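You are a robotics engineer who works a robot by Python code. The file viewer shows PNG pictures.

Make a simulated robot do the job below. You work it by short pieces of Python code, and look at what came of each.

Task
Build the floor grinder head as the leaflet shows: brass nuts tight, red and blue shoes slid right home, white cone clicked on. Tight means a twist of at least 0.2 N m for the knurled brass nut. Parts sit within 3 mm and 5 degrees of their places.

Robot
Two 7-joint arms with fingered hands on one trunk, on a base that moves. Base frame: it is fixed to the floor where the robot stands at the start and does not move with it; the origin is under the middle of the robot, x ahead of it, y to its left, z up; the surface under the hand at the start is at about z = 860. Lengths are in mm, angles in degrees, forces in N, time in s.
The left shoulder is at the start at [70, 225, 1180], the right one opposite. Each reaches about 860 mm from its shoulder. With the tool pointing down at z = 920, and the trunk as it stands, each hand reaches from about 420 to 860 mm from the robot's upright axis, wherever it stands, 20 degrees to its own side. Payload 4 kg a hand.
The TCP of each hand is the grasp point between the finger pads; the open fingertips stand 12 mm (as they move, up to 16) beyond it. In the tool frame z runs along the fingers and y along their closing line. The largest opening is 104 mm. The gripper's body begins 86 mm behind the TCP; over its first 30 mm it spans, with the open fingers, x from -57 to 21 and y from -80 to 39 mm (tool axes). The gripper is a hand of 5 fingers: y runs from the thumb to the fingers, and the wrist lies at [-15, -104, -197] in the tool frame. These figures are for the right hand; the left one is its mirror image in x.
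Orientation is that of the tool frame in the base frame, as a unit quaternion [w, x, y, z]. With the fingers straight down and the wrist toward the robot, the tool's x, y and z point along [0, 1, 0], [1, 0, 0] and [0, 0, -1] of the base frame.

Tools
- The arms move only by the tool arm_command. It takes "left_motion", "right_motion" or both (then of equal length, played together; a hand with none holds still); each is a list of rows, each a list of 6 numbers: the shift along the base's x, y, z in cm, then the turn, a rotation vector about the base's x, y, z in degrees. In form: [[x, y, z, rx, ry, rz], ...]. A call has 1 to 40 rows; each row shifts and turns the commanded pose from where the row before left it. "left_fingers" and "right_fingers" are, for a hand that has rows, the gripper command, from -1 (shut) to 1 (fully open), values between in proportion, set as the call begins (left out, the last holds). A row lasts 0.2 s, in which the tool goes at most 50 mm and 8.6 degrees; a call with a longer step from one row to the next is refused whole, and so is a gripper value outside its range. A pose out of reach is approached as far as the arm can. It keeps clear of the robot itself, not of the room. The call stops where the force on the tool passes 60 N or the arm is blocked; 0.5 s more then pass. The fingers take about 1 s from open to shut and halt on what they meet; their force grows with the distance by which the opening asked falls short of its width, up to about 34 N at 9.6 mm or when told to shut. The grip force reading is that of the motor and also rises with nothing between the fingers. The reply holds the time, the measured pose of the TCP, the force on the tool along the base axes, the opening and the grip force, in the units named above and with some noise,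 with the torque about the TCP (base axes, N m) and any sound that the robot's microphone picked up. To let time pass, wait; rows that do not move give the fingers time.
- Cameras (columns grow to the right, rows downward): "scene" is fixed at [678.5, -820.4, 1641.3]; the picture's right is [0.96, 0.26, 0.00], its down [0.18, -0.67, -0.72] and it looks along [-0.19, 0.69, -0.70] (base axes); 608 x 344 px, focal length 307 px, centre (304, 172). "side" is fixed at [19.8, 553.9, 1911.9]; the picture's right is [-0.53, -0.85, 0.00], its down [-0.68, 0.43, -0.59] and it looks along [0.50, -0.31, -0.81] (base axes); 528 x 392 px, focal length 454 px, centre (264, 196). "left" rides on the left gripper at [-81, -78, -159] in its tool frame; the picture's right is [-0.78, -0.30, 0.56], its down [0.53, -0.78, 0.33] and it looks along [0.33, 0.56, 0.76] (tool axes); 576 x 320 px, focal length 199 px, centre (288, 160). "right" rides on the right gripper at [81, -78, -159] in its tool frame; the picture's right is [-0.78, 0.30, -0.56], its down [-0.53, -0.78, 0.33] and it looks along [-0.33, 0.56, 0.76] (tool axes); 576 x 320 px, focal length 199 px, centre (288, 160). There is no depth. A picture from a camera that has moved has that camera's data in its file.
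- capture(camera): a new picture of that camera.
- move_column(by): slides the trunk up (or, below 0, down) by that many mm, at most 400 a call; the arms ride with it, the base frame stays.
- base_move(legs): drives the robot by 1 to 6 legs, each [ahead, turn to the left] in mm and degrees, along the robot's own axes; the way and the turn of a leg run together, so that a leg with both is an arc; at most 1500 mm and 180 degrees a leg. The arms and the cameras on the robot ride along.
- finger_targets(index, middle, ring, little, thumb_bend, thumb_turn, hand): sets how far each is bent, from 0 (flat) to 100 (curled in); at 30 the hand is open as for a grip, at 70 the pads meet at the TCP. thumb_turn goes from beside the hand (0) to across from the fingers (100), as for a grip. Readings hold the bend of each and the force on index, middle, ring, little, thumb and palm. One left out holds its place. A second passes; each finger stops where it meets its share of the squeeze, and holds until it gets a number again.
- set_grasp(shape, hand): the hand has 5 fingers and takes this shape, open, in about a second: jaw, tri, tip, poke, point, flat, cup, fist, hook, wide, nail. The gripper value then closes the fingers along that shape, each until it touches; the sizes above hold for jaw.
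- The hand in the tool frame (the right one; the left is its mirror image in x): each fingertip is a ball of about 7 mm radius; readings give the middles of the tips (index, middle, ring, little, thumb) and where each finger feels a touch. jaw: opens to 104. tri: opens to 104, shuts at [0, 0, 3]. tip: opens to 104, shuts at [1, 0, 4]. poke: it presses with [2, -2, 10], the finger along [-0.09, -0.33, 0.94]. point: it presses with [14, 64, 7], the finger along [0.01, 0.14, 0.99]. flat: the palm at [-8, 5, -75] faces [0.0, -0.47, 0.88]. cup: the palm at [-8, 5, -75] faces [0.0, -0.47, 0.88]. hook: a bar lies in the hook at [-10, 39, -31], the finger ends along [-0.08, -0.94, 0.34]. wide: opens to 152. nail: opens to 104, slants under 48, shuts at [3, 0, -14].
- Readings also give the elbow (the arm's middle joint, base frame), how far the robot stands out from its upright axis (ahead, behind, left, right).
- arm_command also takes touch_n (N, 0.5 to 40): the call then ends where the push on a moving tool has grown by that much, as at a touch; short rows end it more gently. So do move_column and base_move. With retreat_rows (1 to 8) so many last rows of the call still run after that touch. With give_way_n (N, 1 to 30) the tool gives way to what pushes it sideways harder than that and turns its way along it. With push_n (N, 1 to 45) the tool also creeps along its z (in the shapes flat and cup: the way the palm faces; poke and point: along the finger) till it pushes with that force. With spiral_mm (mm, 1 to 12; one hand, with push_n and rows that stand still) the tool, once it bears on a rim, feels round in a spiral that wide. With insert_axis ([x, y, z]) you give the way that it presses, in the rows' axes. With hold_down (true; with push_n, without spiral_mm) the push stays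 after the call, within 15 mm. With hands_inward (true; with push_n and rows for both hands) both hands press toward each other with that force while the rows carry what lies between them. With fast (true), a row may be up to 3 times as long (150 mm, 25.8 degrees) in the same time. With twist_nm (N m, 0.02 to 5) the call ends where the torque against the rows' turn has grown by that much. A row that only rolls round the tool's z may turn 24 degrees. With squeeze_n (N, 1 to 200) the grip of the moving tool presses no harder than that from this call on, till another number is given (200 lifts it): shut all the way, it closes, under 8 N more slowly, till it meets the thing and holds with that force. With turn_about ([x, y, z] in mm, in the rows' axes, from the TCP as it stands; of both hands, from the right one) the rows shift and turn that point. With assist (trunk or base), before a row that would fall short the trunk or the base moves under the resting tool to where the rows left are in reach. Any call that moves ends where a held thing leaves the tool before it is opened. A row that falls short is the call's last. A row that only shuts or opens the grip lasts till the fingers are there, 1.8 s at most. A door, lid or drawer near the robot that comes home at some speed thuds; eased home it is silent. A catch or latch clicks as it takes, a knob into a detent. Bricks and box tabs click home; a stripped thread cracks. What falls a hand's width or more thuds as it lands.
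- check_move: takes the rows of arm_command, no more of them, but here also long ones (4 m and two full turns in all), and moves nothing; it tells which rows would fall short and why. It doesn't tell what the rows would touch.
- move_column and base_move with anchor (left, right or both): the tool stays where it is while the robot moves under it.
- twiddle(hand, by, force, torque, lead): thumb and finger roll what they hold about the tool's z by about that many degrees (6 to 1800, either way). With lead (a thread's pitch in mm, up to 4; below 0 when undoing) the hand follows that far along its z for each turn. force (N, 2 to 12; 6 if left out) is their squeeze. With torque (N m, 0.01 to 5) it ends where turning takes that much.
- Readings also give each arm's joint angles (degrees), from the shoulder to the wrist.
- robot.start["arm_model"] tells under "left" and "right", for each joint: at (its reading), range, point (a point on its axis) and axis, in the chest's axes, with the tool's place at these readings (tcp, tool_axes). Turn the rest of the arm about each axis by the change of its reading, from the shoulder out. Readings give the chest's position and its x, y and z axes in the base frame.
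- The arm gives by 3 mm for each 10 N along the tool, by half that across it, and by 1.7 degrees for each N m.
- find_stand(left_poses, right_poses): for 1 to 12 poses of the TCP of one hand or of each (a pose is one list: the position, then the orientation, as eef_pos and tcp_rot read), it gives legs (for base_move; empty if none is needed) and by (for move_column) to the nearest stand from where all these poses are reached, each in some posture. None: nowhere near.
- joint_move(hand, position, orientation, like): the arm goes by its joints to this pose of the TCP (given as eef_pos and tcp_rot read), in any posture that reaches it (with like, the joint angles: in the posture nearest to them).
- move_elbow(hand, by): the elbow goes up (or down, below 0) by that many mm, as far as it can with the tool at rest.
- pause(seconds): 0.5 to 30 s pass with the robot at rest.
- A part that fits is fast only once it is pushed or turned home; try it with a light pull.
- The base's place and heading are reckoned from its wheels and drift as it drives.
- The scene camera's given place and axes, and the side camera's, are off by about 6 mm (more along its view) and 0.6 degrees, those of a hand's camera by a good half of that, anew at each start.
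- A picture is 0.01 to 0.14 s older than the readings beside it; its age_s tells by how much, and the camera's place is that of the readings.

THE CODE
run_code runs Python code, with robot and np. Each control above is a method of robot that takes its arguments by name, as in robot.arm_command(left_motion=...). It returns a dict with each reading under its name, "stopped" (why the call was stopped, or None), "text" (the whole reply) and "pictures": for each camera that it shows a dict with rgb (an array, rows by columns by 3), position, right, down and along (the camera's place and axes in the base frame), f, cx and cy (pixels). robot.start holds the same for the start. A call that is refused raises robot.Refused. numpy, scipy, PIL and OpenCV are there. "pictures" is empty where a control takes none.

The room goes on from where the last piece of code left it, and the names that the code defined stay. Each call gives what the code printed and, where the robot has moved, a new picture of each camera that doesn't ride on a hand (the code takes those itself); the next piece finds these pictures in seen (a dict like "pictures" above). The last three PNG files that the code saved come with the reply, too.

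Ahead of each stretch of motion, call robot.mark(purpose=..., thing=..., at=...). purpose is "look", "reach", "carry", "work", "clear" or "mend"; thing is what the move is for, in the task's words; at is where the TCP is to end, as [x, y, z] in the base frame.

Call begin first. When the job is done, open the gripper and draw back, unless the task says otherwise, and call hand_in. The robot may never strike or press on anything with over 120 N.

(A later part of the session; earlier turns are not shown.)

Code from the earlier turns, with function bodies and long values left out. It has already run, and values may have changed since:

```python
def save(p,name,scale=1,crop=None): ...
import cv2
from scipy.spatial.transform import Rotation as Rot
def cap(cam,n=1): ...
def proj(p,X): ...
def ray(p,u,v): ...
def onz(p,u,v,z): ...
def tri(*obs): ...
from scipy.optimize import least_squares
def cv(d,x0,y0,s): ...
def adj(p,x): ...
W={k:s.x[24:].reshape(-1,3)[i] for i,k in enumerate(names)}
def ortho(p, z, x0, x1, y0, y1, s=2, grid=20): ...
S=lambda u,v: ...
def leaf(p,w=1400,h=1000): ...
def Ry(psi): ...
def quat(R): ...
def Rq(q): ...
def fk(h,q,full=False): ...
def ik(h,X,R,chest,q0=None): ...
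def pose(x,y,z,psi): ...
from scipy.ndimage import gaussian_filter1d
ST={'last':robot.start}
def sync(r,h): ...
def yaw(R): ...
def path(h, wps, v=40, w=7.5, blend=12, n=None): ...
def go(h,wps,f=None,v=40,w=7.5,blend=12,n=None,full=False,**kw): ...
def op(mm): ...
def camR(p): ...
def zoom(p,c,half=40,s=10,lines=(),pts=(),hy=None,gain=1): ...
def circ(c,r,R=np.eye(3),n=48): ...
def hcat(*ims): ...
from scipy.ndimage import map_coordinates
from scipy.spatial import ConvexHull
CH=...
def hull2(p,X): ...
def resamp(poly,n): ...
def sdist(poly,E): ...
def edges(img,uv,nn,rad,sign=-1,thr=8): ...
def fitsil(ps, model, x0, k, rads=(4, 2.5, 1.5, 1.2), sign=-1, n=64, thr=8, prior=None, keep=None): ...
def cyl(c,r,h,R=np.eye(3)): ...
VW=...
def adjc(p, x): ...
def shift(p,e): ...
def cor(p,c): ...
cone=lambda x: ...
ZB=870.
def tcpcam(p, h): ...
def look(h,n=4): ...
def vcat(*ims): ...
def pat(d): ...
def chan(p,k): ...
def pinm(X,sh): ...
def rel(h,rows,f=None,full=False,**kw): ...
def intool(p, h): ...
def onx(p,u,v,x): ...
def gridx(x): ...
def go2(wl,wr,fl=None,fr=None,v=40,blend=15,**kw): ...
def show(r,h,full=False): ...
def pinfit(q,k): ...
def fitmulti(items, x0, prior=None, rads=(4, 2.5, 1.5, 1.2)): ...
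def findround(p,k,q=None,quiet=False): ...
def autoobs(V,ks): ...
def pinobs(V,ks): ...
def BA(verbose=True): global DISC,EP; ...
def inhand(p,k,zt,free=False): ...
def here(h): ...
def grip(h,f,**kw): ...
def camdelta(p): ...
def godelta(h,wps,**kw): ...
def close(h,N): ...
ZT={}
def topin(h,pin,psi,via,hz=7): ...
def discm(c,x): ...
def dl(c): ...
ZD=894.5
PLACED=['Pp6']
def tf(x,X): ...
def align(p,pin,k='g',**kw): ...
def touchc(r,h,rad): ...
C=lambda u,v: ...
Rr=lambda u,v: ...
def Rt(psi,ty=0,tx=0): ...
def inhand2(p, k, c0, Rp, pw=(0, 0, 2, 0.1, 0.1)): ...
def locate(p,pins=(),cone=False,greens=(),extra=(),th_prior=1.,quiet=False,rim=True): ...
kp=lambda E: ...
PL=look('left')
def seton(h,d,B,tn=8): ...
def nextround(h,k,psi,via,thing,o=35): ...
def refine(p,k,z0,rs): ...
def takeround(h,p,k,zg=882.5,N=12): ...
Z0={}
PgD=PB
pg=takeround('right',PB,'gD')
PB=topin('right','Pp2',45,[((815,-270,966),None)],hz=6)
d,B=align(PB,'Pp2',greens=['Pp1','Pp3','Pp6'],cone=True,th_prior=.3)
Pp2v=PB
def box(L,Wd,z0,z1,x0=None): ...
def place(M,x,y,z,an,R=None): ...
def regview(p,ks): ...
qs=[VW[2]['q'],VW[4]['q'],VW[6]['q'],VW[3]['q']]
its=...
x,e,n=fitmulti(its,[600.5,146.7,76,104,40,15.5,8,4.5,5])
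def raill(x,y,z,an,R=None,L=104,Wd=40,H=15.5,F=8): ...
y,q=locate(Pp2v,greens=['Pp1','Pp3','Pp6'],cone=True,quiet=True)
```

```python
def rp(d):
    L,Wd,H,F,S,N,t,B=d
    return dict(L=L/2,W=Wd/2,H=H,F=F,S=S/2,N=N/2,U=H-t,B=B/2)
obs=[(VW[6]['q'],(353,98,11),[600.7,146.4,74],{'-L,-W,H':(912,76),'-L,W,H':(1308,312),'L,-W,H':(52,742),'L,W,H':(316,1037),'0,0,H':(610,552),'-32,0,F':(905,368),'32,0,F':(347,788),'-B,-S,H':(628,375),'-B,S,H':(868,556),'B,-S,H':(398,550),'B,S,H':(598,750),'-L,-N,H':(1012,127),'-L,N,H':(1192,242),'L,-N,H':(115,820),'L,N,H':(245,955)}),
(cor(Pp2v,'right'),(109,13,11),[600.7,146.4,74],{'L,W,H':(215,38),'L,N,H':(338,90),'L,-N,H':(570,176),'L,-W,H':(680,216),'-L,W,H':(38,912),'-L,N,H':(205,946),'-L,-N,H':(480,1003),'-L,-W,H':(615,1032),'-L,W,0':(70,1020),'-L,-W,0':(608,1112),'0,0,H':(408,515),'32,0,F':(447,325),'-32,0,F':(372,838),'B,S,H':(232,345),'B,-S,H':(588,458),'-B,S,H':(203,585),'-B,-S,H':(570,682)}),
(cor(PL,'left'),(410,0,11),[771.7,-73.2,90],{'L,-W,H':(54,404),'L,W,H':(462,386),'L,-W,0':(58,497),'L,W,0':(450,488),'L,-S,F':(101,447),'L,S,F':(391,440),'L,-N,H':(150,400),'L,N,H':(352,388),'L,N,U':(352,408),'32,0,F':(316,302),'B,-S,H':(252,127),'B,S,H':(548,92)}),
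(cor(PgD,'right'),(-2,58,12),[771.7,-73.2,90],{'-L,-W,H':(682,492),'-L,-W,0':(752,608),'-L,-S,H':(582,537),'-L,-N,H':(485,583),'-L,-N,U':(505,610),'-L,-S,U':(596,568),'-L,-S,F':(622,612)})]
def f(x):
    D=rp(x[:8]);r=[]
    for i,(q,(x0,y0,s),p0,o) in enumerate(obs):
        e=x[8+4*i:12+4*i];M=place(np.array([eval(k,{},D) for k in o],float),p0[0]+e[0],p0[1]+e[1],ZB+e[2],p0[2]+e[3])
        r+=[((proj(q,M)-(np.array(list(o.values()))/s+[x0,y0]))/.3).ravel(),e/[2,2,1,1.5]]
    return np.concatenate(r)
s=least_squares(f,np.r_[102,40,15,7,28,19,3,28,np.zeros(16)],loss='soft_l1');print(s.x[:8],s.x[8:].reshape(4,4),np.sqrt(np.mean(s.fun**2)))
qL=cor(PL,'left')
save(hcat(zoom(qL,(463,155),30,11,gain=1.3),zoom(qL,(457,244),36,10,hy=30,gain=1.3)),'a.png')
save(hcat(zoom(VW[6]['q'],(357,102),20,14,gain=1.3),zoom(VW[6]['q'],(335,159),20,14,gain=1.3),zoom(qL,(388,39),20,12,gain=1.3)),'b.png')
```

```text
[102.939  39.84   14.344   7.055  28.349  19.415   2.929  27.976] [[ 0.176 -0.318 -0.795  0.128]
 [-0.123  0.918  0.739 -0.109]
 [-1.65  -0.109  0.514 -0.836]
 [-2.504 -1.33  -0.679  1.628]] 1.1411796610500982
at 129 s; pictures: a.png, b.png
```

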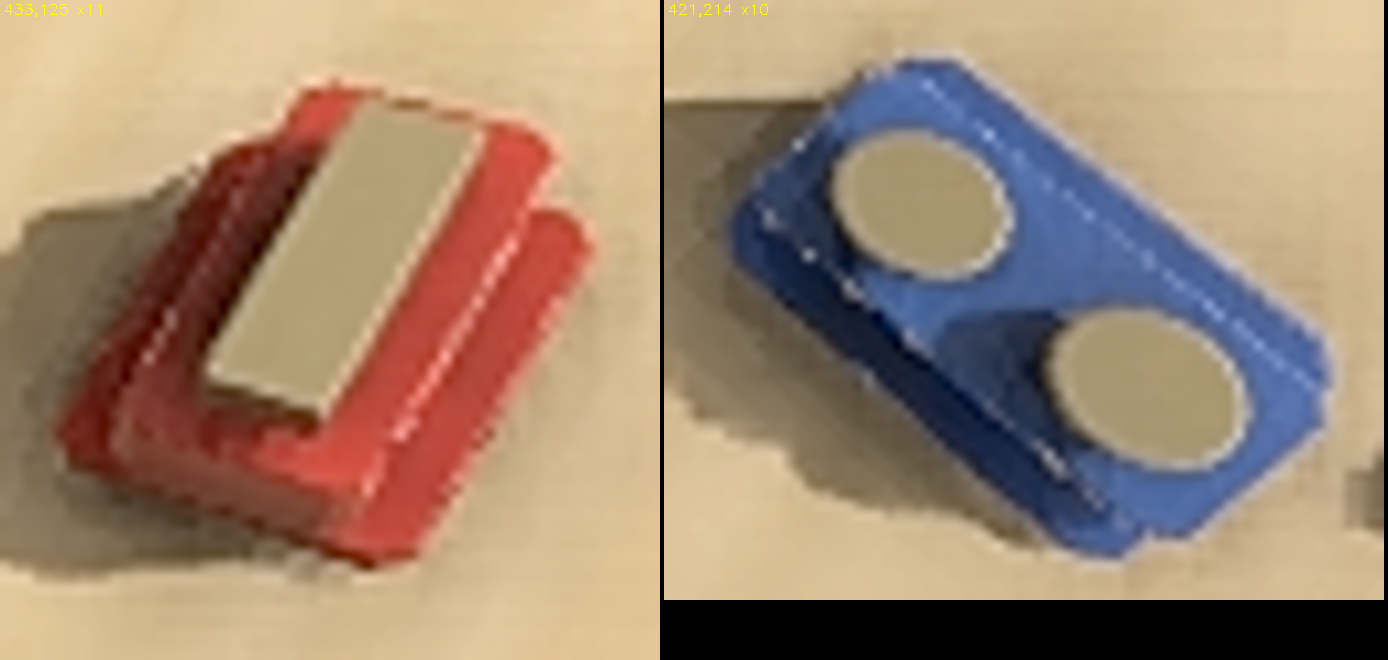

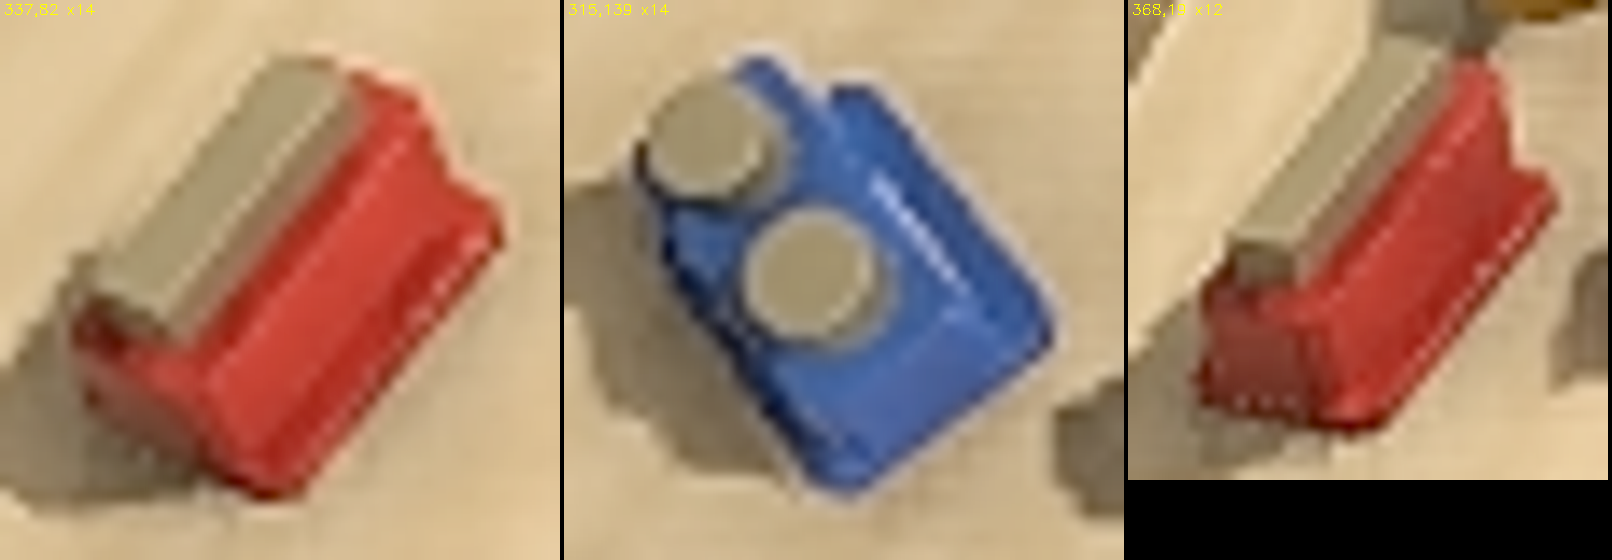

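```python
def bx(x0,x1,y0,y1,z0,z1): return np.array([[x,y,z] for x in(x0,x1) for y in(y0,y1) for z in(z0,z1)],float)
def seg(a,b,st=1.5,m=1.):
    a=np.array(a,float);b=np.array(b,float);L=np.linalg.norm(b-a);t=(b-a)/L;n=max(1,int((L-2*m)/st))
    s=m+(np.arange(n)+.5)/n*(L-2*m);return np.c_[a+s[:,None]*t,np.tile(t,(n,1))]
def cseg(c,r,n=24):
    a=(np.arange(n)+.5)/n*2*np.pi;return np.c_[np.array(c)+r*np.c_[np.cos(a),np.sin(a),0*a],-np.sin(a),np.cos(a),0*a]
def cast(eqs,o,Dr):
    best=np.full(len(Dr),np.inf);idx=np.full(len(Dr),-1)
    for i,E in enumerate(eqs):
        den=Dr@E[:,:3].T;num=-(E[:,:3]@o+E[:,3])
        with np.errstate(divide='ignore',invalid='ignore'): t=num/den
        t0=np.where(den<0,t,-np.inf).max(1);t1=np.where(den>0,t,np.inf).min(1)
        hit=(t0<t1)&(t0<best)&(t0>0);best[hit]=t0[hit];idx[hit]=i
    return best,idx
RL,RW,RH,RF,RS,RN,RB=51.6,20,14.4,7,14.2,9.7,14
def railmodel():
    sol=[bx(-RL,RL,-RW,RW,0,RF),bx(-RB,RB,-RS,RS,RF,RH)]
    for s in(-1,1): sol+=[bx(-RL,RL,s*RS,s*RW,RF,RH),bx(-RL,RL,s*RN,s*RS,RH-3,RH)]
    E=[]
    for s in(-1,1):
        E+=[seg([-RL,s*RW,RH],[RL,s*RW,RH],2.5),seg([-RL,s*RW,0],[RL,s*RW,0],2.5),seg([s*RB,-RN,RH],[s*RB,RN,RH]),seg([s*RL,-RN,RF],[s*RL,RN,RF]),seg([s*RL,-RW,0],[s*RL,RW,0])]
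        for u in(-1,1): E+=[seg([s*RB,u*RN,RH],[s*RL,u*RN,RH],2),seg([s*RL,u*RN,RH],[s*RL,u*RW,RH])]
    n0=sum(len(e) for e in E);E+=[cseg([0,0,RH],4.7),cseg([32,0,RF],4.9),cseg([-32,0,RF],4.9)];E=np.vstack(E)
    return dict(sol=sol,eq=[ConvexHull(s).equations for s in sol],E=E,hole=np.arange(len(E))>=n0,lab=None)
RAIL=railmodel()
SH=dict(L=17,Wf=13.5,hf=3.,Wb=9,H=22,top=29,c=2.,cb=1.5)
def octa(L,Wd,c,z): return np.array([[L,-Wd+c,z],[L,Wd-c,z],[L-c,Wd,z],[-L+c,Wd,z],[-L,Wd-c,z],[-L,-Wd+c,z],[-L+c,-Wd,z],[L-c,-Wd,z]])
def shoemodel(col,S=None):
    S=S or SH;E=[]
    a=[octa(S['L'],S['Wf'],S['c'],0),octa(S['L'],S['Wf'],S['c'],S['hf'])];b=[octa(S['L'],S['Wb'],S['cb'],S['hf']),octa(S['L'],S['Wb'],S['cb'],S['H'])]
    for o_ in a+b[1:]:
        for i,n in zip((0,2,4,6),(10,14,10,14)):
            A,B_=o_[i],o_[i+1];s=(np.arange(n)+.5)/n;t=(B_-A)/np.linalg.norm(B_-A);E.append(np.c_[A+(.04+.92*s)[:,None]*(B_-A),np.tile(t,(n,1))])
    for i in range(8):
        s=(np.arange(8)+1)/9;E.append(np.c_[b[0][i]+s[:,None]*(b[1][i]-b[0][i]),np.tile([0,0,1],(8,1))])
    sol=[np.vstack(a),np.vstack(b)]
    sol+=[bx(-14,14,-4.5,4.5,S['H'],S['top'])] if col=='red' else [cyl([x,0,S['top']],6,S['top']-S['H'])[::4] for x in(-9,9)]
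    return dict(sol=sol,eq=[ConvexHull(s).equations for s in sol],E=np.vstack(E),lab=np.array([1,1]+[0]*(len(sol)-2)+[0]),col=col)
def rays(q,uv):
    d=np.array(q['along'])+np.outer((uv[:,0]-q['cx'])/q['f'],q['right'])+np.outer((uv[:,1]-q['cy'])/q['f'],q['down']);return d/np.linalg.norm(d,axis=1)[:,None]
def meas(q,M,R,T,rad,occ=None):
    X=M['E'][:,:3]@R.T+T;uv=proj(q,X);t2=proj(q,X+.1*M['E'][:,3:]@R.T)-uv;t2/=np.linalg.norm(t2,axis=1)[:,None]+1e-12;nn=np.c_[t2[:,1],-t2[:,0]]
    o=R.T@(q['position']-T);Dr=M['E'][:,:3]-o;dist=np.linalg.norm(Dr,axis=1);ok=cast(M['eq'],o,Dr/dist[:,None])[0]>dist-.4
    ok&=(uv[:,0]>3)&(uv[:,0]<q['rgb'].shape[1]-3)&(uv[:,1]>3)&(uv[:,1]<q['rgb'].shape[0]-3)
    if occ is not None: ok&=~occ(uv)
    ts=np.arange(-rad-1,rad+1.01,.2);S=uv[:,None]+ts[None,:,None]*nn[:,None]-.5
    if M['lab'] is not None:
        la=M['lab'][cast(M['eq'],o,rays(q,uv+.8*nn)@R)[1]];lb=M['lab'][cast(M['eq'],o,rays(q,uv-.8*nn)@R)[1]];ok&=la!=lb
        v=map_coordinates(chan(q,M['col']),[S[...,1],S[...,0]],order=1,mode='nearest');g=gaussian_filter1d(v,2.5,axis=1,order=1)/.2*(la-lb)[:,None]
    else:
        ta=cast(M['eq'],o,rays(q,uv+.6*nn)@R)[0];tb=cast(M['eq'],o,rays(q,uv-.6*nn)@R)[0]
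        with np.errstate(invalid='ignore'): ok&=M['hole']|(np.abs(ta-tb)>3)|(np.abs(M['E'][:,0])<RB+.1)&(np.abs(M['E'][:,1])<RN)|(np.abs(np.abs(M['E'][:,1])-RN)<.01)
        im=q['rgb'].astype(float);tp=proj(q,np.array([[x,y,RH] for x in(-10,10,-30,30,-45,45) for y in(-17,17,-12,12)])@R.T+T).astype(int)
        tp=tp[(tp[:,0]>=0)&(tp[:,0]<im.shape[1])&(tp[:,1]>=0)&(tp[:,1]<im.shape[0])]
        lim=np.percentile(im[tp[:,1],tp[:,0],2],65)+8 if len(tp) else 255
        im=im*np.minimum(1,lim/np.maximum(im[...,2],1))[...,None]
        gs=[gaussian_filter1d(map_coordinates(im[...,c],[S[...,1],S[...,0]],order=1,mode='nearest'),2.5,axis=1,order=1)/.2 for c in range(3)]
        g=np.sqrt(sum(a*a for a in gs)/3)
    g[:,:5]=0;g[:,-5:]=0;i=np.clip(np.argmax(g*np.exp(-.5*(ts/rad)**2),1),1,len(ts)-2);k=np.arange(len(i));a,b,c=g[k,i-1],g[k,i],g[k,i+1]
    off=np.clip(.5*(a-c)/(a-2*b+c-1e-9),-1,1);ok&=(b>5)&(i>5)&(i<len(ts)-6)
    return np.where(ok)[0],(uv+(ts[i]+.2*off)[:,None]*nn)[ok],nn[ok]
def track(qs,M,posef,x0,prior=None,rads=(4,3,2,1.5,1.2),occ=None,Mf=None):
    x=np.array(x0,float);x0=x.copy()
    for rad in rads:
        Mx=Mf(x) if Mf else M;ms=[meas(q,Mx,*posef(x),rad,occ) for q in qs]
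        def f(y):
            R,T=posef(y);E=(Mf(y) if Mf else M)['E']
            r=[((proj(q,E[i,:3]@R.T+T)-u)*n).sum(1) for q,(i,u,n) in zip(qs,ms) if len(i)]
            if prior is not None: r.append((y-x0)*np.array(prior))
            return np.concatenate(r)
        s=least_squares(f,x,loss='cauchy',f_scale=.5 if rad<2.5 else 1.2);x=s.x
    return x,round(float(np.median(np.abs(s.fun))),2),[len(m[0]) for m in ms]
def Rz(a): return Rot.from_euler('z',a,degrees=True).as_matrix()
def draw(q,M,R,T,half=30,s=10,hy=None,occ=None,c=None,more=()):
    c=proj(q,T+R@[0,0,10])[0] if c is None else c;im=zoom(q,c,half,s,hy=hy,gain=1.3,lines=more);x0,y0=int(round(c[0]-half)),int(round(c[1]-(hy or half)))
    X=M['E'][:,:3]@R.T+T;o=R.T@(q['position']-T);Dr=M['E'][:,:3]-o;dist=np.linalg.norm(Dr,axis=1);ok=cast(M['eq'],o,Dr/dist[:,None])[0]>dist-.4
    used=set(meas(q,M,R,T,1.5,occ)[0])
    for i,u in enumerate(proj(q,X)):
        if ok[i]: cv2.circle(im,tuple(np.int32(((u-[x0,y0])*s-.5)*16)),24,(0,255,255) if i in used else (255,0,255),-1,cv2.LINE_AA,4)
    return im
flat=lambda x:(Rz(x[2]),np.array([x[0],x[1],ZB]))
qa=[VW[2]['q'],VW[3]['q'],VW[4]['q'],VW[5]['q'],VW[6]['q']]
PARTS={}
for k,x0,qs in (('r1',[600.7,146.4,74],[qa[i] for i in(0,1,2,4)]),('r2',[802.5,241,55],[qa[i] for i in(0,1,2,3)]),('r3',[771.5,-73.3,90],[qa[i] for i in(0,1,2,3)])):
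    x,e,n=track(qs,RAIL,flat,x0);PARTS[k]=x;print(k,x,e,n)
keys=['L','Wf','hf','Wb','H'];qs=[qa[0],qa[1],qa[2],qa[3],qa[4],qL]
for k,col,x0,qq in (('red1','red',[691,114,88],qs),('blue1','blue',[667,196,-18],[qa[0],qa[1],qa[2],qa[4],qL])):
    x,e,n=track(qq,None,flat,x0+[SH[a] for a in keys],prior=[0,0,0,.3,.3,1,.3,.3],Mf=lambda x:shoemodel(col,{**SH,**dict(zip(keys,x[3:]))}));PARTS[k]=x[:3];print(k,x,e,n)
    M=shoemodel(col,{**SH,**dict(zip(keys,x[3:]))});save(hcat(draw(qa[4],M,*flat(x),22,14),draw(qL,M,*flat(x),34,10)),col+'.png')
save(draw(qa[4],RAIL,*flat(PARTS['r1']),62,9,52),'a.png')
```

```text
r1 [600.119 146.445  74.102] 0.25 [308, 309, 349, 268]
r2 [801.58  240.461  58.176] 0.24 [303, 323, 317, 249]
r3 [771.039 -73.527  89.625] 0.28 [251, 275, 228, 314]
red1 [694.405 114.883  86.338  17.865  13.841   0.73    8.805  16.155] 0.2 [85, 64, 69, 74, 79, 76]
blue1 [670.488 196.045 -17.337  18.006  13.772   1.05    9.362  19.462] 0.31 [78, 90, 54, 80, 62]
at 129 s; pictures: red.png, blue.png, a.png
```

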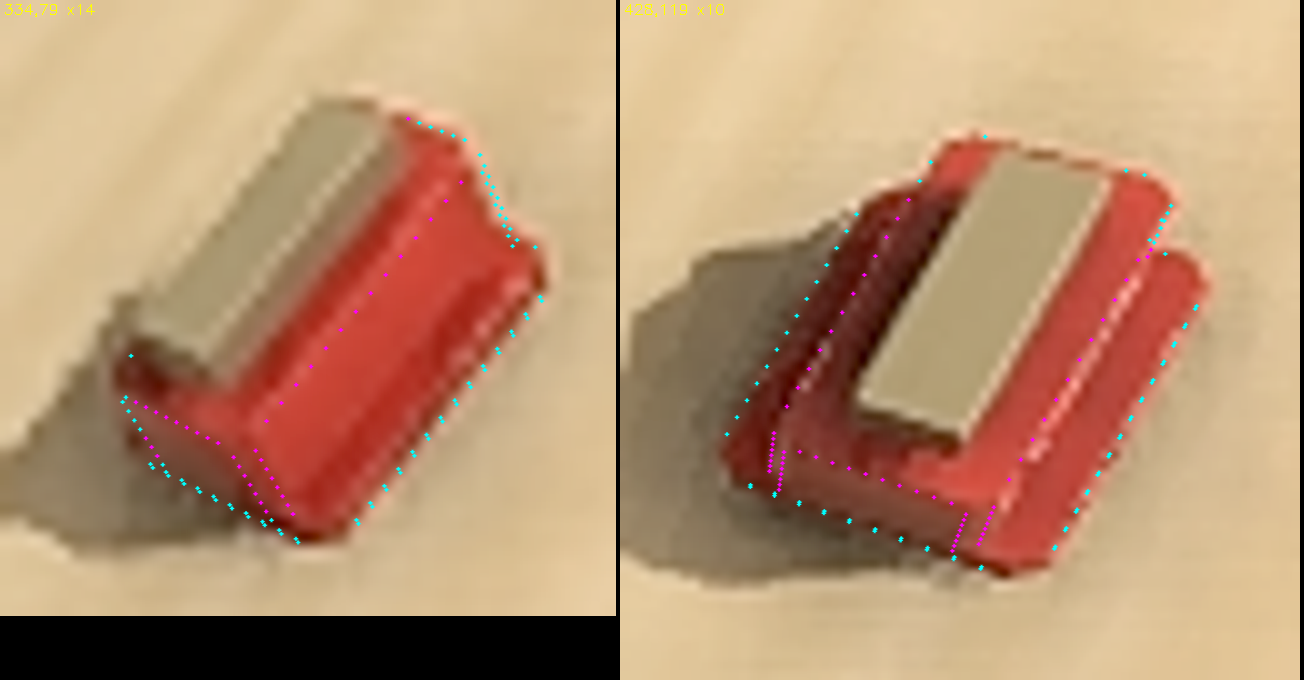

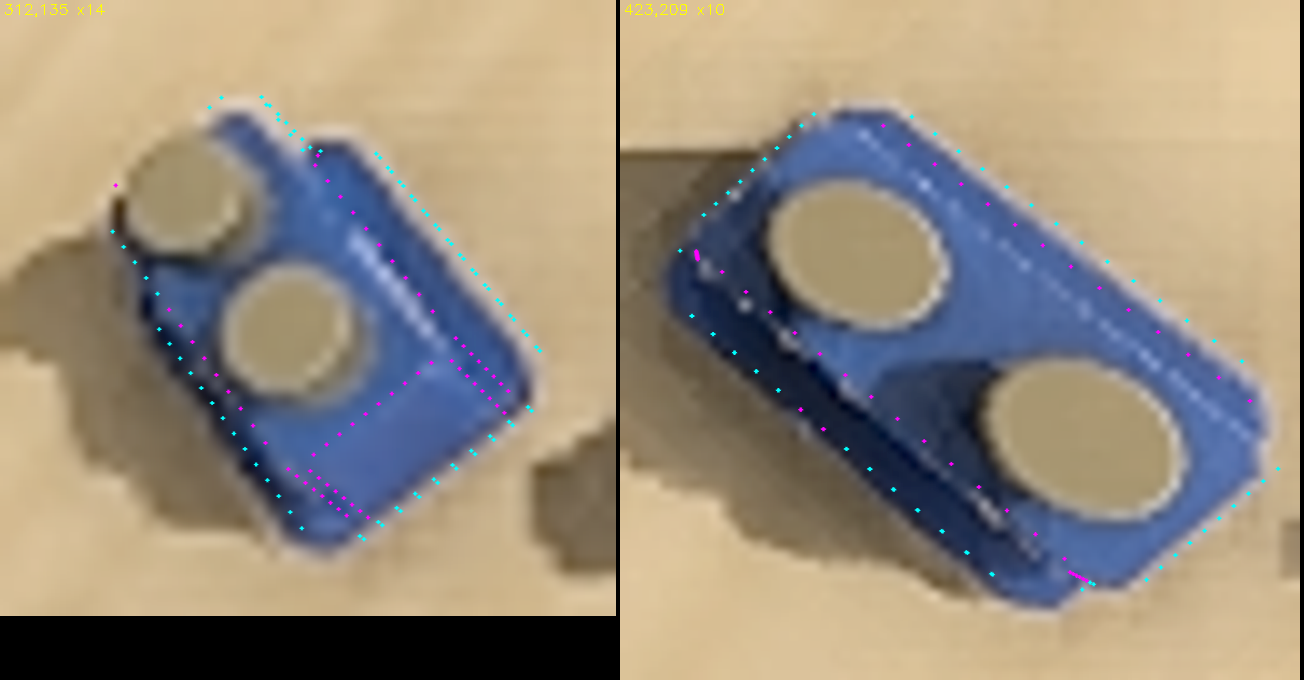

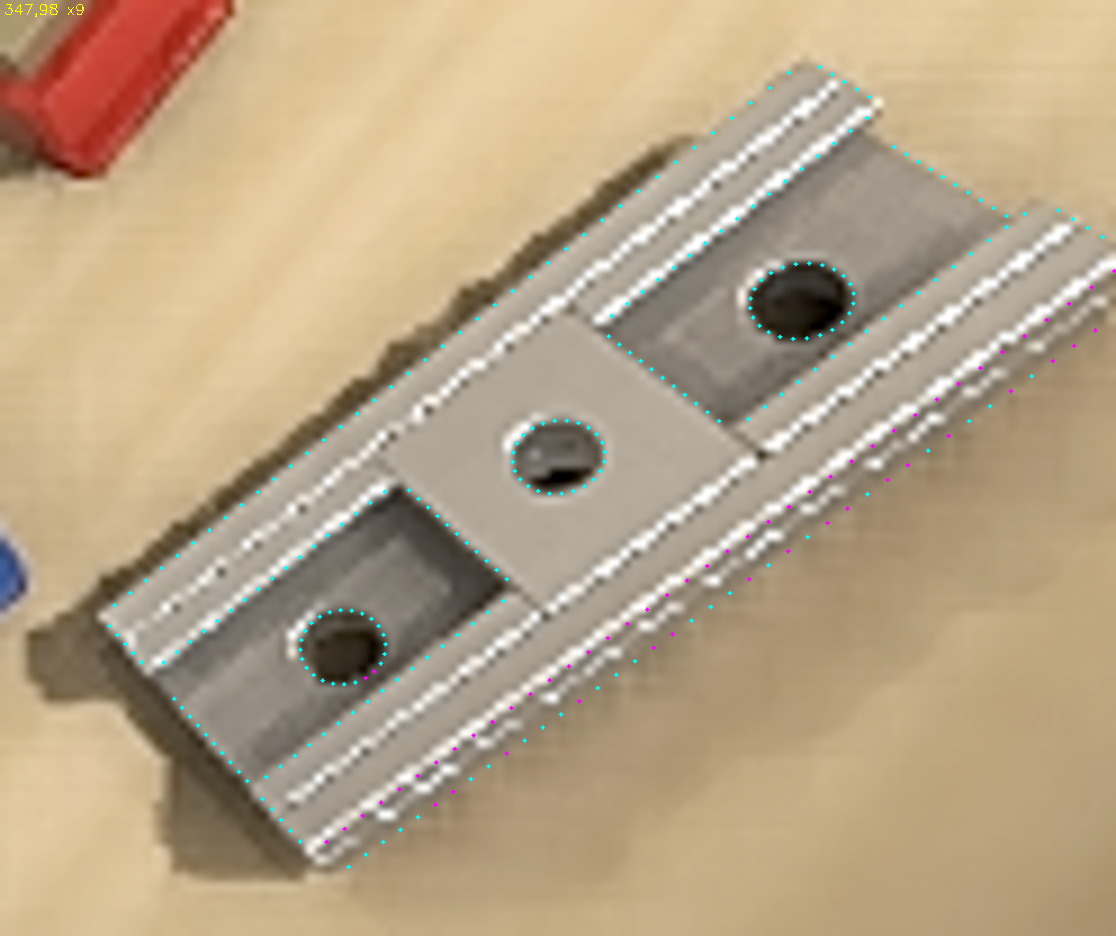

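```python
CH['blue']=[-1,0,1];CH['red']=[1,-1,0]
SH.update(L=18,Wf=13.6,hf=3.4,Wb=9,H=18,top=25)
keys=['L','Wf','Wb','H'];qP=cor(Pp2v,'right');qD=cor(PgD,'right')
for k,col,x0,qq in (('red1','red',[694,114.5,86],[qa[0],qa[1],qa[2],qa[3],qa[4],qL]),('blue1','blue',[670,196,-17],[qa[0],qa[1],qa[2],qa[4],qL])):
    x,e,n=track(qq,None,flat,x0+[SH[a] for a in keys],prior=[0,0,0,.3,.3,.3,.3],Mf=lambda x:shoemodel(col,{**SH,**dict(zip(keys,x[3:]))}));PARTS[k]=x[:3];print(k,x,e,n)
SHOE={c:shoemodel(c) for c in('red','blue')};ims=[]
for k,col,x0,qq in (('red2','red',[829,-25,80],[qa[0],qa[1],qa[2],qa[3],qL]),('blue2','blue',[855,152,90],[qa[0],qa[1],qa[2],qa[3],qL]),('blue3','blue',[816,-258,78],[qa[3],VW[7]['q'],VW[8]['q'],qD]),('red3','red',[828,-444,135],[VW[0]['q'],VW[8]['q'],qD])):
    x,e,n=track(qq,SHOE[col],flat,x0,rads=(6,4,3,2,1.5,1.2));PARTS[k]=x;print(k,x,e,n);ims.append(draw(qq[-1],SHOE[col],*flat(x),25,12))
save(vcat(hcat(*ims[:2]),hcat(*ims[2:])),'a.png')
```

```text
red1 [694.128 114.663  86.387  17.242  13.841   8.862  17.283] 0.26 [82, 63, 71, 63, 60, 66]
blue1 [670.898 197.094 -17.592  17.875  13.781   9.318  17.795] 0.13 [77, 77, 57, 69, 64]
red2 [830.001 -26.535  77.692] 0.29 [69, 83, 51, 86, 44]
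blue2 [864.778 152.54   87.818] 0.33 [90, 67, 98, 60, 80]
blue3 [ 817.473 -254.319   75.12 ] 0.32 [85, 85, 74, 61]
red3 [ 830.975 -441.741  131.022] 0.28 [86, 55, 51]
at 129 s; pictures: a.png
```

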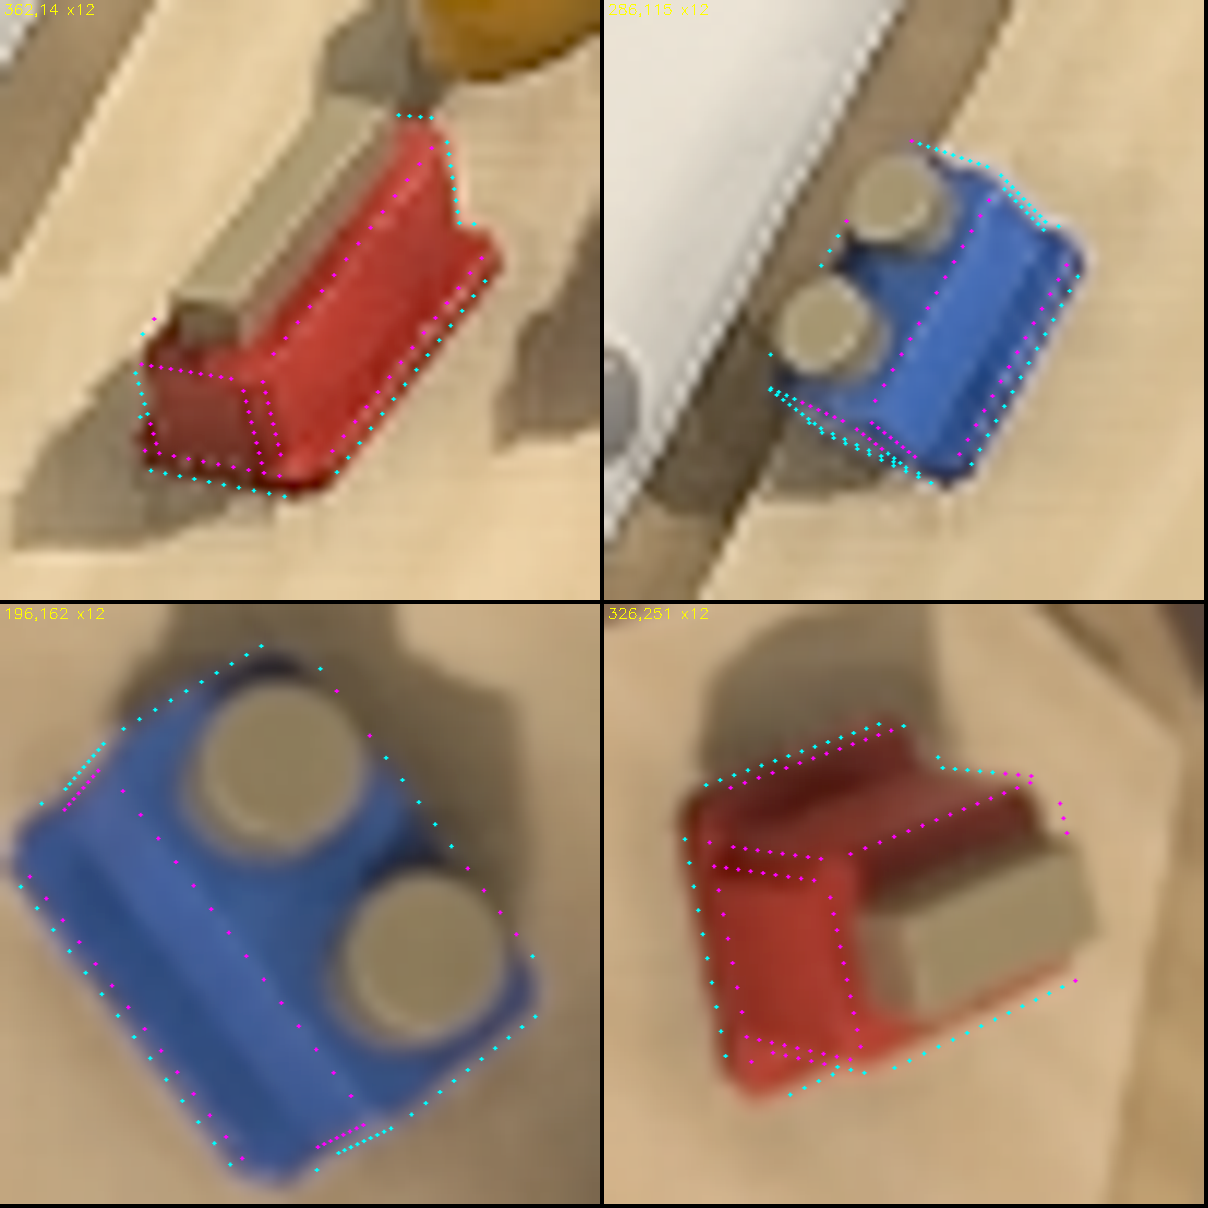

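```python
SH.update(L=17.4,Wf=13.6,hf=3.4,Wb=9,H=17.5,top=24);SHOE={c:shoemodel(c) for c in('red','blue')}
robot.mark(purpose='clear',thing='green spacer',at=[672,-39,962])
grip('right',op(35));X=here('right');sync(ST['last'],'left')
robot.mark(purpose='reach',thing='grey rail',at=[773,-61,884])
go('right',[((X[0],X[1],958),None)],v=30)
r=go2([((801.6,240.5,930),-31.8),((801.6,240.5,915),None)],[((760,-58,958),5),((773,-61.5,935),-.4),((773,-61.5,915),None)],fl=op(54),fr=op(46),blend=8)
PA=look('left');PB=look('right')
def handocc(p,grow=0):
    # pixels hidden by the hand's own thumb and fingers (rough capsules in the tool frame)
    h=p['h'];o=intool(p,h);sg=1 if h=='left' else -1;tp=np.array(p['r'][h+'_fingertips']);th=tp[4]
    caps=[(th,th+[0,-10.5,-24],9.5),(th+[0,-10.5,-24],[0,-45,-55],13),([0,-42,-55],[0,-40,-95],24)]
    for f in tp[:2]:
        if f[2]>-15: caps+=[(f,f+[0,7,-15],7.5),(f+[0,7,-15],f+[0,15,-37],9)]
    S=[(proj(o,np.array(a)+s*(np.array(b)-np.array(a)))[0],r_*o['f']/((np.array(a)+s*(np.array(b)-np.array(a))-o['position'])@o['along'])*1.08+1+grow) for a,b,r_ in caps for s in np.linspace(0,1,7)]
    n=21
    def occ(uv,fing=False):
        m=np.zeros(len(uv),bool)
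        for c,r_ in (S if fing else S[:n]): m|=np.linalg.norm(uv-c,axis=1)<r_
        return m|((uv[:,0]-288)*sg<-40)
    return occ
for h,p,k in(('left',PA,'r2'),('right',PB,'r3')):
    q=cor(p,h);x,e,n=track([q],RAIL,flat,PARTS[k],occ=handocc(p));print(k,x,e,n,tcpcam(p,h)[0]);PARTS[k+'n']=x
    save(draw(q,RAIL,*flat(x),62,7,52,occ=handocc(p)),k+'.png')
```

```text
t 130.6 right pos [671.1, -37.1, 907.3] yaw 44.6 zax [0.    0.006] F [-0.8, -0.3, 1.7] T [-0.05, 0.05, -0.02] w 40.0 gf 12.1 | stop: 
    ['right_mean force: [0.0, -0.79, 1.53]']
t 131.7 right pos [670.6, -36.7, 957.2] yaw 44.6 zax [0.002 0.004] F [0.5, -0.2, 0.0] T [-0.05, 0.01, 0.04] w 33.6 gf 0.0 | stop: 
t 133.6 left pos [800.8, 239.8, 914.2] yaw -31.7 zax [-0.003 -0.004] F [-0.4, -0.3, -0.2] T [-0.03, -0.01, 0.0] w 53.3 gf 0.0 | stop: 
t 133.6 right pos [772.3, -61.4, 914.9] yaw -0.2 zax [0. 0.] F [-0.1, 0.7, 0.5] T [0.01, 0.0, 0.01] w 43.8 gf 0.0 | stop: 
r2 [801.563 240.392  58.244] 0.2 [189] [802.376 238.205 914.516]
r3 [771.775 -74.045  89.858] 0.28 [153] [772.963 -60.162 915.14 ]
at 134 s; pictures: scene, side, r2.png, r3.png
```

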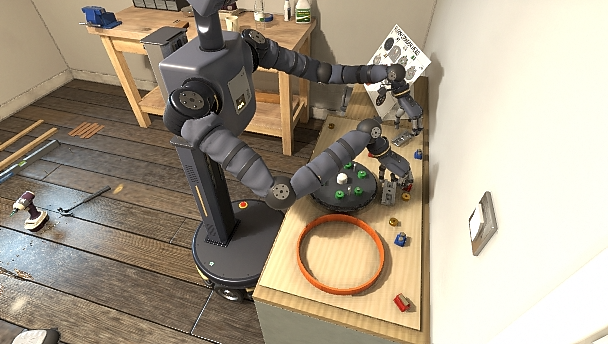

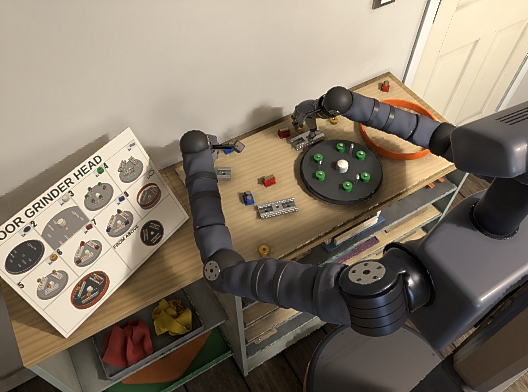

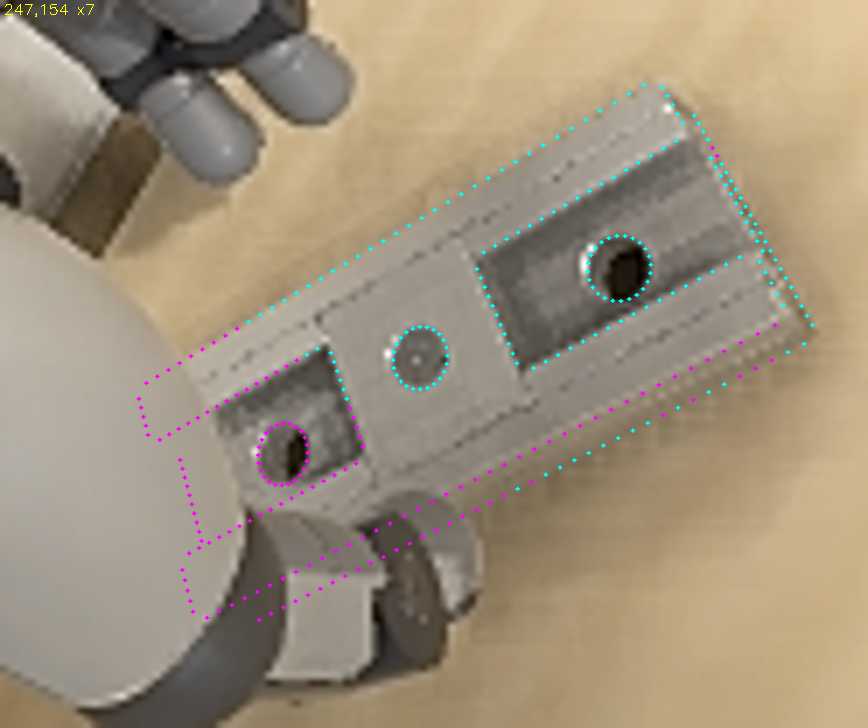

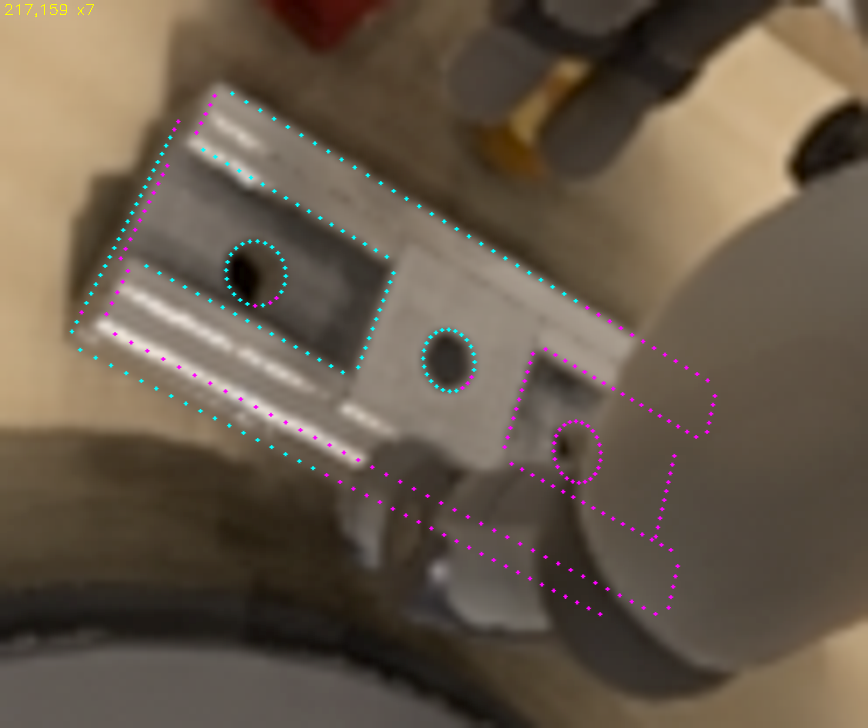

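```python
TL_,RL_=tcpcam(PA,'left');TR_,RR_=tcpcam(PB,'right')
dL=np.r_[PARTS['r2n'][:2],882.8]-TL_;dL[2]-=camdelta(PA)[2]/2
dR=np.array([771.8+2.2,-61.,899])-TR_
r=go2([(here('left')+dL*[1,1,.4],None),(here('left')+dL,None)],[(here('right')+dR,None)],fr=op(49),v=14,blend=3)
PB=look('right');q=cor(PB,'right');x,e,n=track([q],RAIL,flat,PARTS['r3n'],occ=handocc(PB));T,R=tcpcam(PB,'right');print(x,e,n,T,[np.round(T+R@t,1) for t in np.array(r['right_fingertips'])[[0,1,4]]])
PA=look('left');q=cor(PA,'left');x,e,n=track([q],RAIL,flat,PARTS['r2n'],occ=handocc(PA));T,R=tcpcam(PA,'left');print(x,e,n,T,yaw(R))
```

```text
t 134.9 left pos [802.7, 241.5, 882.7] yaw -31.7 zax [-0.003 -0.004] F [0.6, -0.5, 0.0] T [0.0, 0.02, 0.0] w 53.3 gf 0.0 | stop: 
t 134.9 right pos [774.4, -61.8, 898.4] yaw -0.2 zax [-0.    -0.003] F [0.7, 0.8, -0.8] T [0.0, 0.0, -0.02] w 47.0 gf 0.0 | stop: 
[772.066 -74.02   89.455] 0.26 [138] [775.718 -62.123 898.38 ] [array([806.7, -53.1, 893.9]), array([807.7, -71.5, 894.2]), array([743.3, -61.7, 895.5])]
[801.372 240.06   58.196] 0.26 [191] [801.73  240.622 883.408] -31.6068631972329
at 135 s; pictures: scene, side
```

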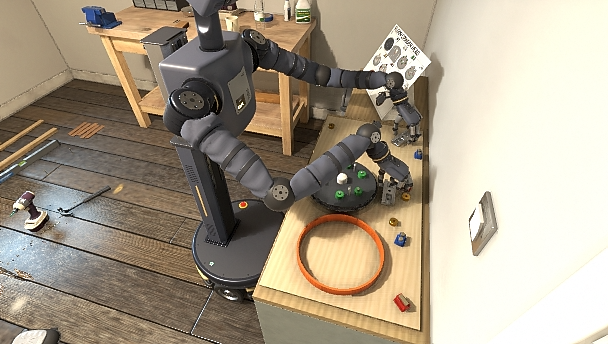

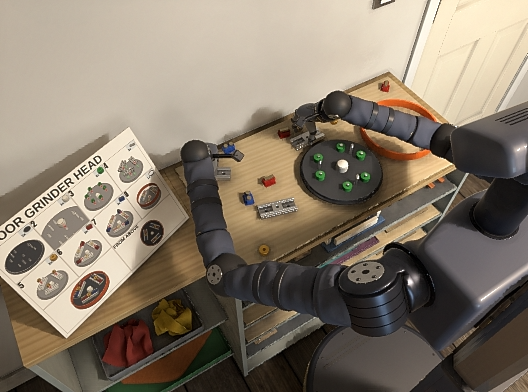

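```python
r=rel('right',[[-.3,0,-2.5]]+[[0,0,-3]]*4,touch_n=3,full=True)
if not r['stopped']:
    r=robot.arm_command(left_motion=[[0]*6],right_motion=[[0]*6],left_fingers=-1,right_fingers=-1,squeeze_n=20);ST['last']=r
    if min(r['left_finger_force'],r['right_finger_force'])<11: r=robot.pause(seconds=.5);ST['last']=r
    show(r,'left',True);show(r,'right',True);sync(r,'left');sync(r,'right')
PA=look('left');PB=look('right');save(hcat(zoom(PA,(310,195),62,6,hy=52),zoom(PB,(266,195),62,6,hy=52)),'a.png')
```

```text
t 136.2 right pos [772.0, -61.5, 882.6] yaw 0.0 zax [ 0.001 -0.001] F [-0.3, 1.3, 0.9] T [-0.03, -0.01, 0.01] w 47.0 gf 0.1 | stop: 
    ['right_touch: [-, [-9.2, 43.4, 3.2], -, -, -]']
    tips [[9.1, 31.0, 4.5], [-9.3, 32.0, 4.2], [-25.1, -7.4, -55.7], [-35.8, -8.1, -61.7], [0.3, -32.4, 2.9]] ff [0.1, 0.6, 0.0, 0.0, 0.0, 0.0] 
    q [56.7, 16.2, -56.0, 81.1, 25.5, -80.3, 49.1] elbow [464.7, -298.1, 1011.0]
t 137.9 left pos [802.5, 241.4, 882.8] yaw -31.7 zax [-0.003 -0.004] F [0.2, -0.5, -0.1] T [0.0, 0.0, 0.02] w 32.0 gf 19.8 | stop: 
    ['left_mean force: [-0.09, 0.08, 0.01]', 'left_touch: [[-7.6, 18.9, 4.1], [9.5, 19.4, 3.5], -, -, [0.1, -20.6, 3.6]]']
    tips [[-8.5, 23.2, 4.2], [8.9, 23.0, 3.6], [24.6, -7.1, -60.3], [35.3, -6.9, -66.3], [-0.2, -25.9, 3.1]] ff [10.4, 9.1, 0.0, 0.0, 19.6, 0.0] 
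    q [53.3, 31.5, -37.6, 68.9, 58.5, -67.5, -14.6] elbow [428.1, 388.8, 1020.6]
t 137.9 right pos [773.7, -63.8, 883.2] yaw 0.0 zax [0. 0.] F [-0.7, -0.5, -0.9] T [-0.01, -0.01, 0.0] w 30.8 gf 19.2 | stop: 
    ['right_mean force: [0.17, 0.24, 0.02]', 'right_touch: [[7.7, 15.5, 4.3], [-9.0, 16.4, 4.5], -, -, [-1.1, -24.4, 3.1]]']
    tips [[8.5, 20.1, 4.1], [-8.5, 21.5, 4.3], [-25.2, -7.3, -60.2], [-35.6, -7.1, -66.9], [-1.1, -28.1, 3.4]] ff [11.4, 8.9, 0.0, 0.0, 20.5, 0.0] 
    q [56.7, 16.2, -56.0, 81.0, 25.6, -80.3, 49.0] elbow [464.7, -298.1, 1011.0]
at 138 s; pictures: scene, side, a.png
```

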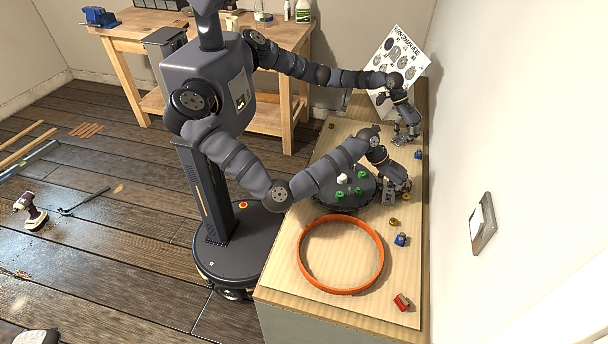

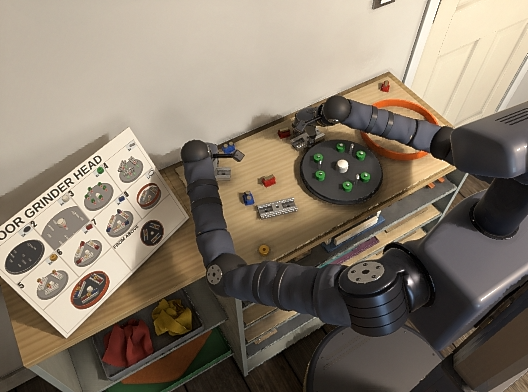

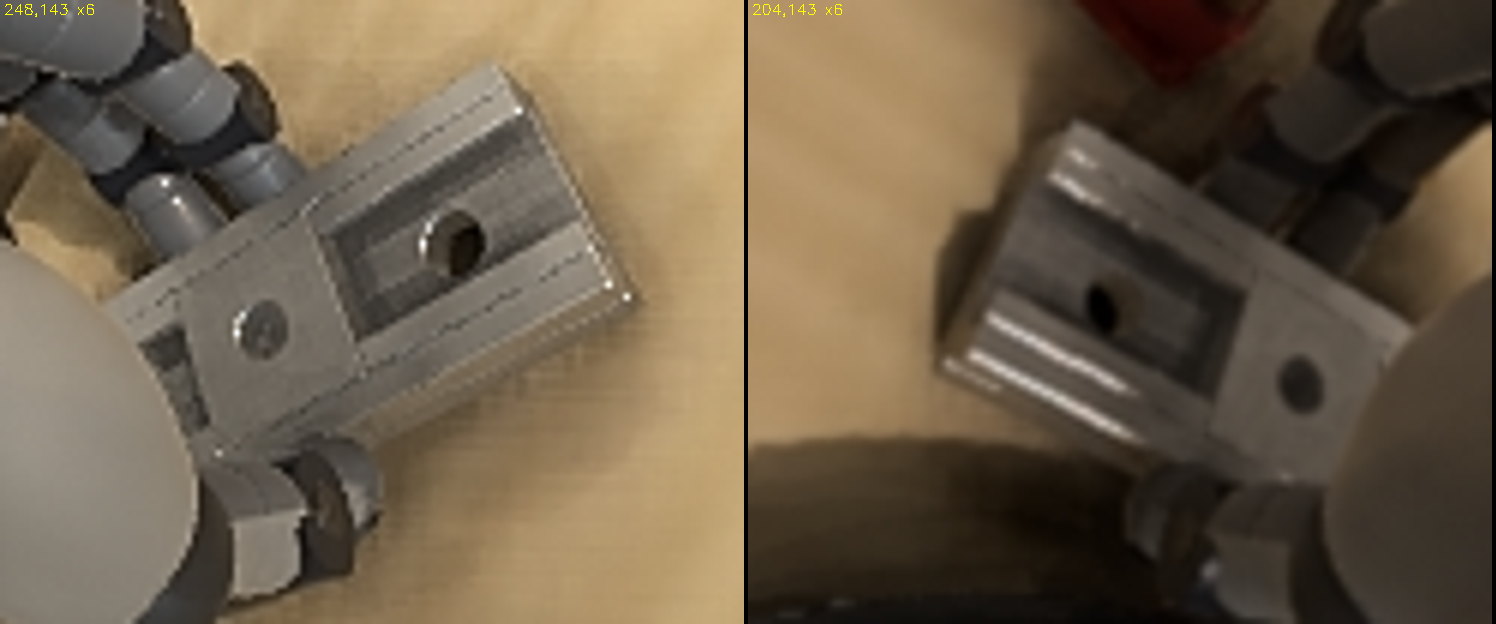

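```python
HP={}
def heldfit(p,M,R0_,T0_,prior=(0,0,3,.3,.3,0),rads=(4,3,2,1.5,1.2)):
    # part pose in the tool frame, near (R0_,T0_); changes are along the part's own axes
    o=intool(p,p['h']);pf=lambda x:(R0_@Rot.from_rotvec(np.radians(x[3:6])).as_matrix(),T0_+R0_@x[:3])
    x,e,n=track([o],M,pf,np.zeros(6),prior=prior,occ=handocc(p),rads=rads);R,T=pf(x);return R,T,x,e,n,o
def grabbed(p,M,x):
    h=p['h'];T,R=tcpcam(p,h);T=T+[0,0,camdelta(p)[2]/2];Rw,Tw=flat(x)
    Rp,Tp,y,e,n,o=heldfit(p,M,R.T@Rw,R.T@(Tw-T),prior=(0,0,30,30,30,0));HP[h]=(Rp,Tp);print(h,'in hand',Tp,y,e,n);return o
for p,k in((PA,'r2n'),(PB,'r3n')): grabbed(p,RAIL,PARTS[k])
ZR=ZD+14
RA={'A':('Ps3',90),'B':('Ps1',150),'C':('Ps2',30)}
def toolfor(h,Rw,Tw):
    Rp,Tp=HP[h];R=Rw@Rp.T;return Tw-R@Tp,R
X,R=toolfor('right',Rz(149.7),np.r_[W['Ps1'][:2],938.5]);X0=here('right');print(X,yaw(R))
robot.mark(purpose='carry',thing='grey rail',at=[float(X[0]),float(X[1]),921])
go('right',[((X0[0],X0[1],935),None),((X0[0]-15,X0[1]+5,968),None),((X[0],X[1],972),R),(X,None)],blend=8,v=30,full=True)
PB=look('right');save(PB,'a.png',2.5)
```

```text
left in hand [ 0.005 -0.949 13.141] [ 0.056  1.098 -0.     0.001 -0.    -0.34 ] 0.26 [182]
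right in hand [-11.964  -3.96   13.019] [ 0.009  2.418 -0.     0.     0.     0.768] 0.26 [129]
[636.141 -15.206 951.523] 58.85655028732758
t 141.0 right pos [633.5, -14.3, 951.3] yaw 58.6 zax [-0.002 -0.008] F [-0.5, 0.7, -1.5] T [0.01, 0.01, 0.02] w 30.3 gf 19.8 | stop: 
    ['right_touch: [[8.6, 16.2, 3.4], [-8.7, 15.5, 4.7], -, -, [-1.0, -23.7, 2.6]]']
    tips [[8.7, 19.9, 4.1], [-8.5, 21.5, 4.3], [-24.8, -3.7, -66.1], [-36.9, -5.3, -71.2], [-1.1, -28.1, 3.4]] ff [11.5, 8.8, 0.0, 0.1, 20.2, 0.0] 
    q [56.1, 25.6, -51.9, 104.8, 60.8, -79.5, 3.6] elbow [447.3, -354.4, 1020.6]
at 141 s; pictures: scene, side, a.png
```

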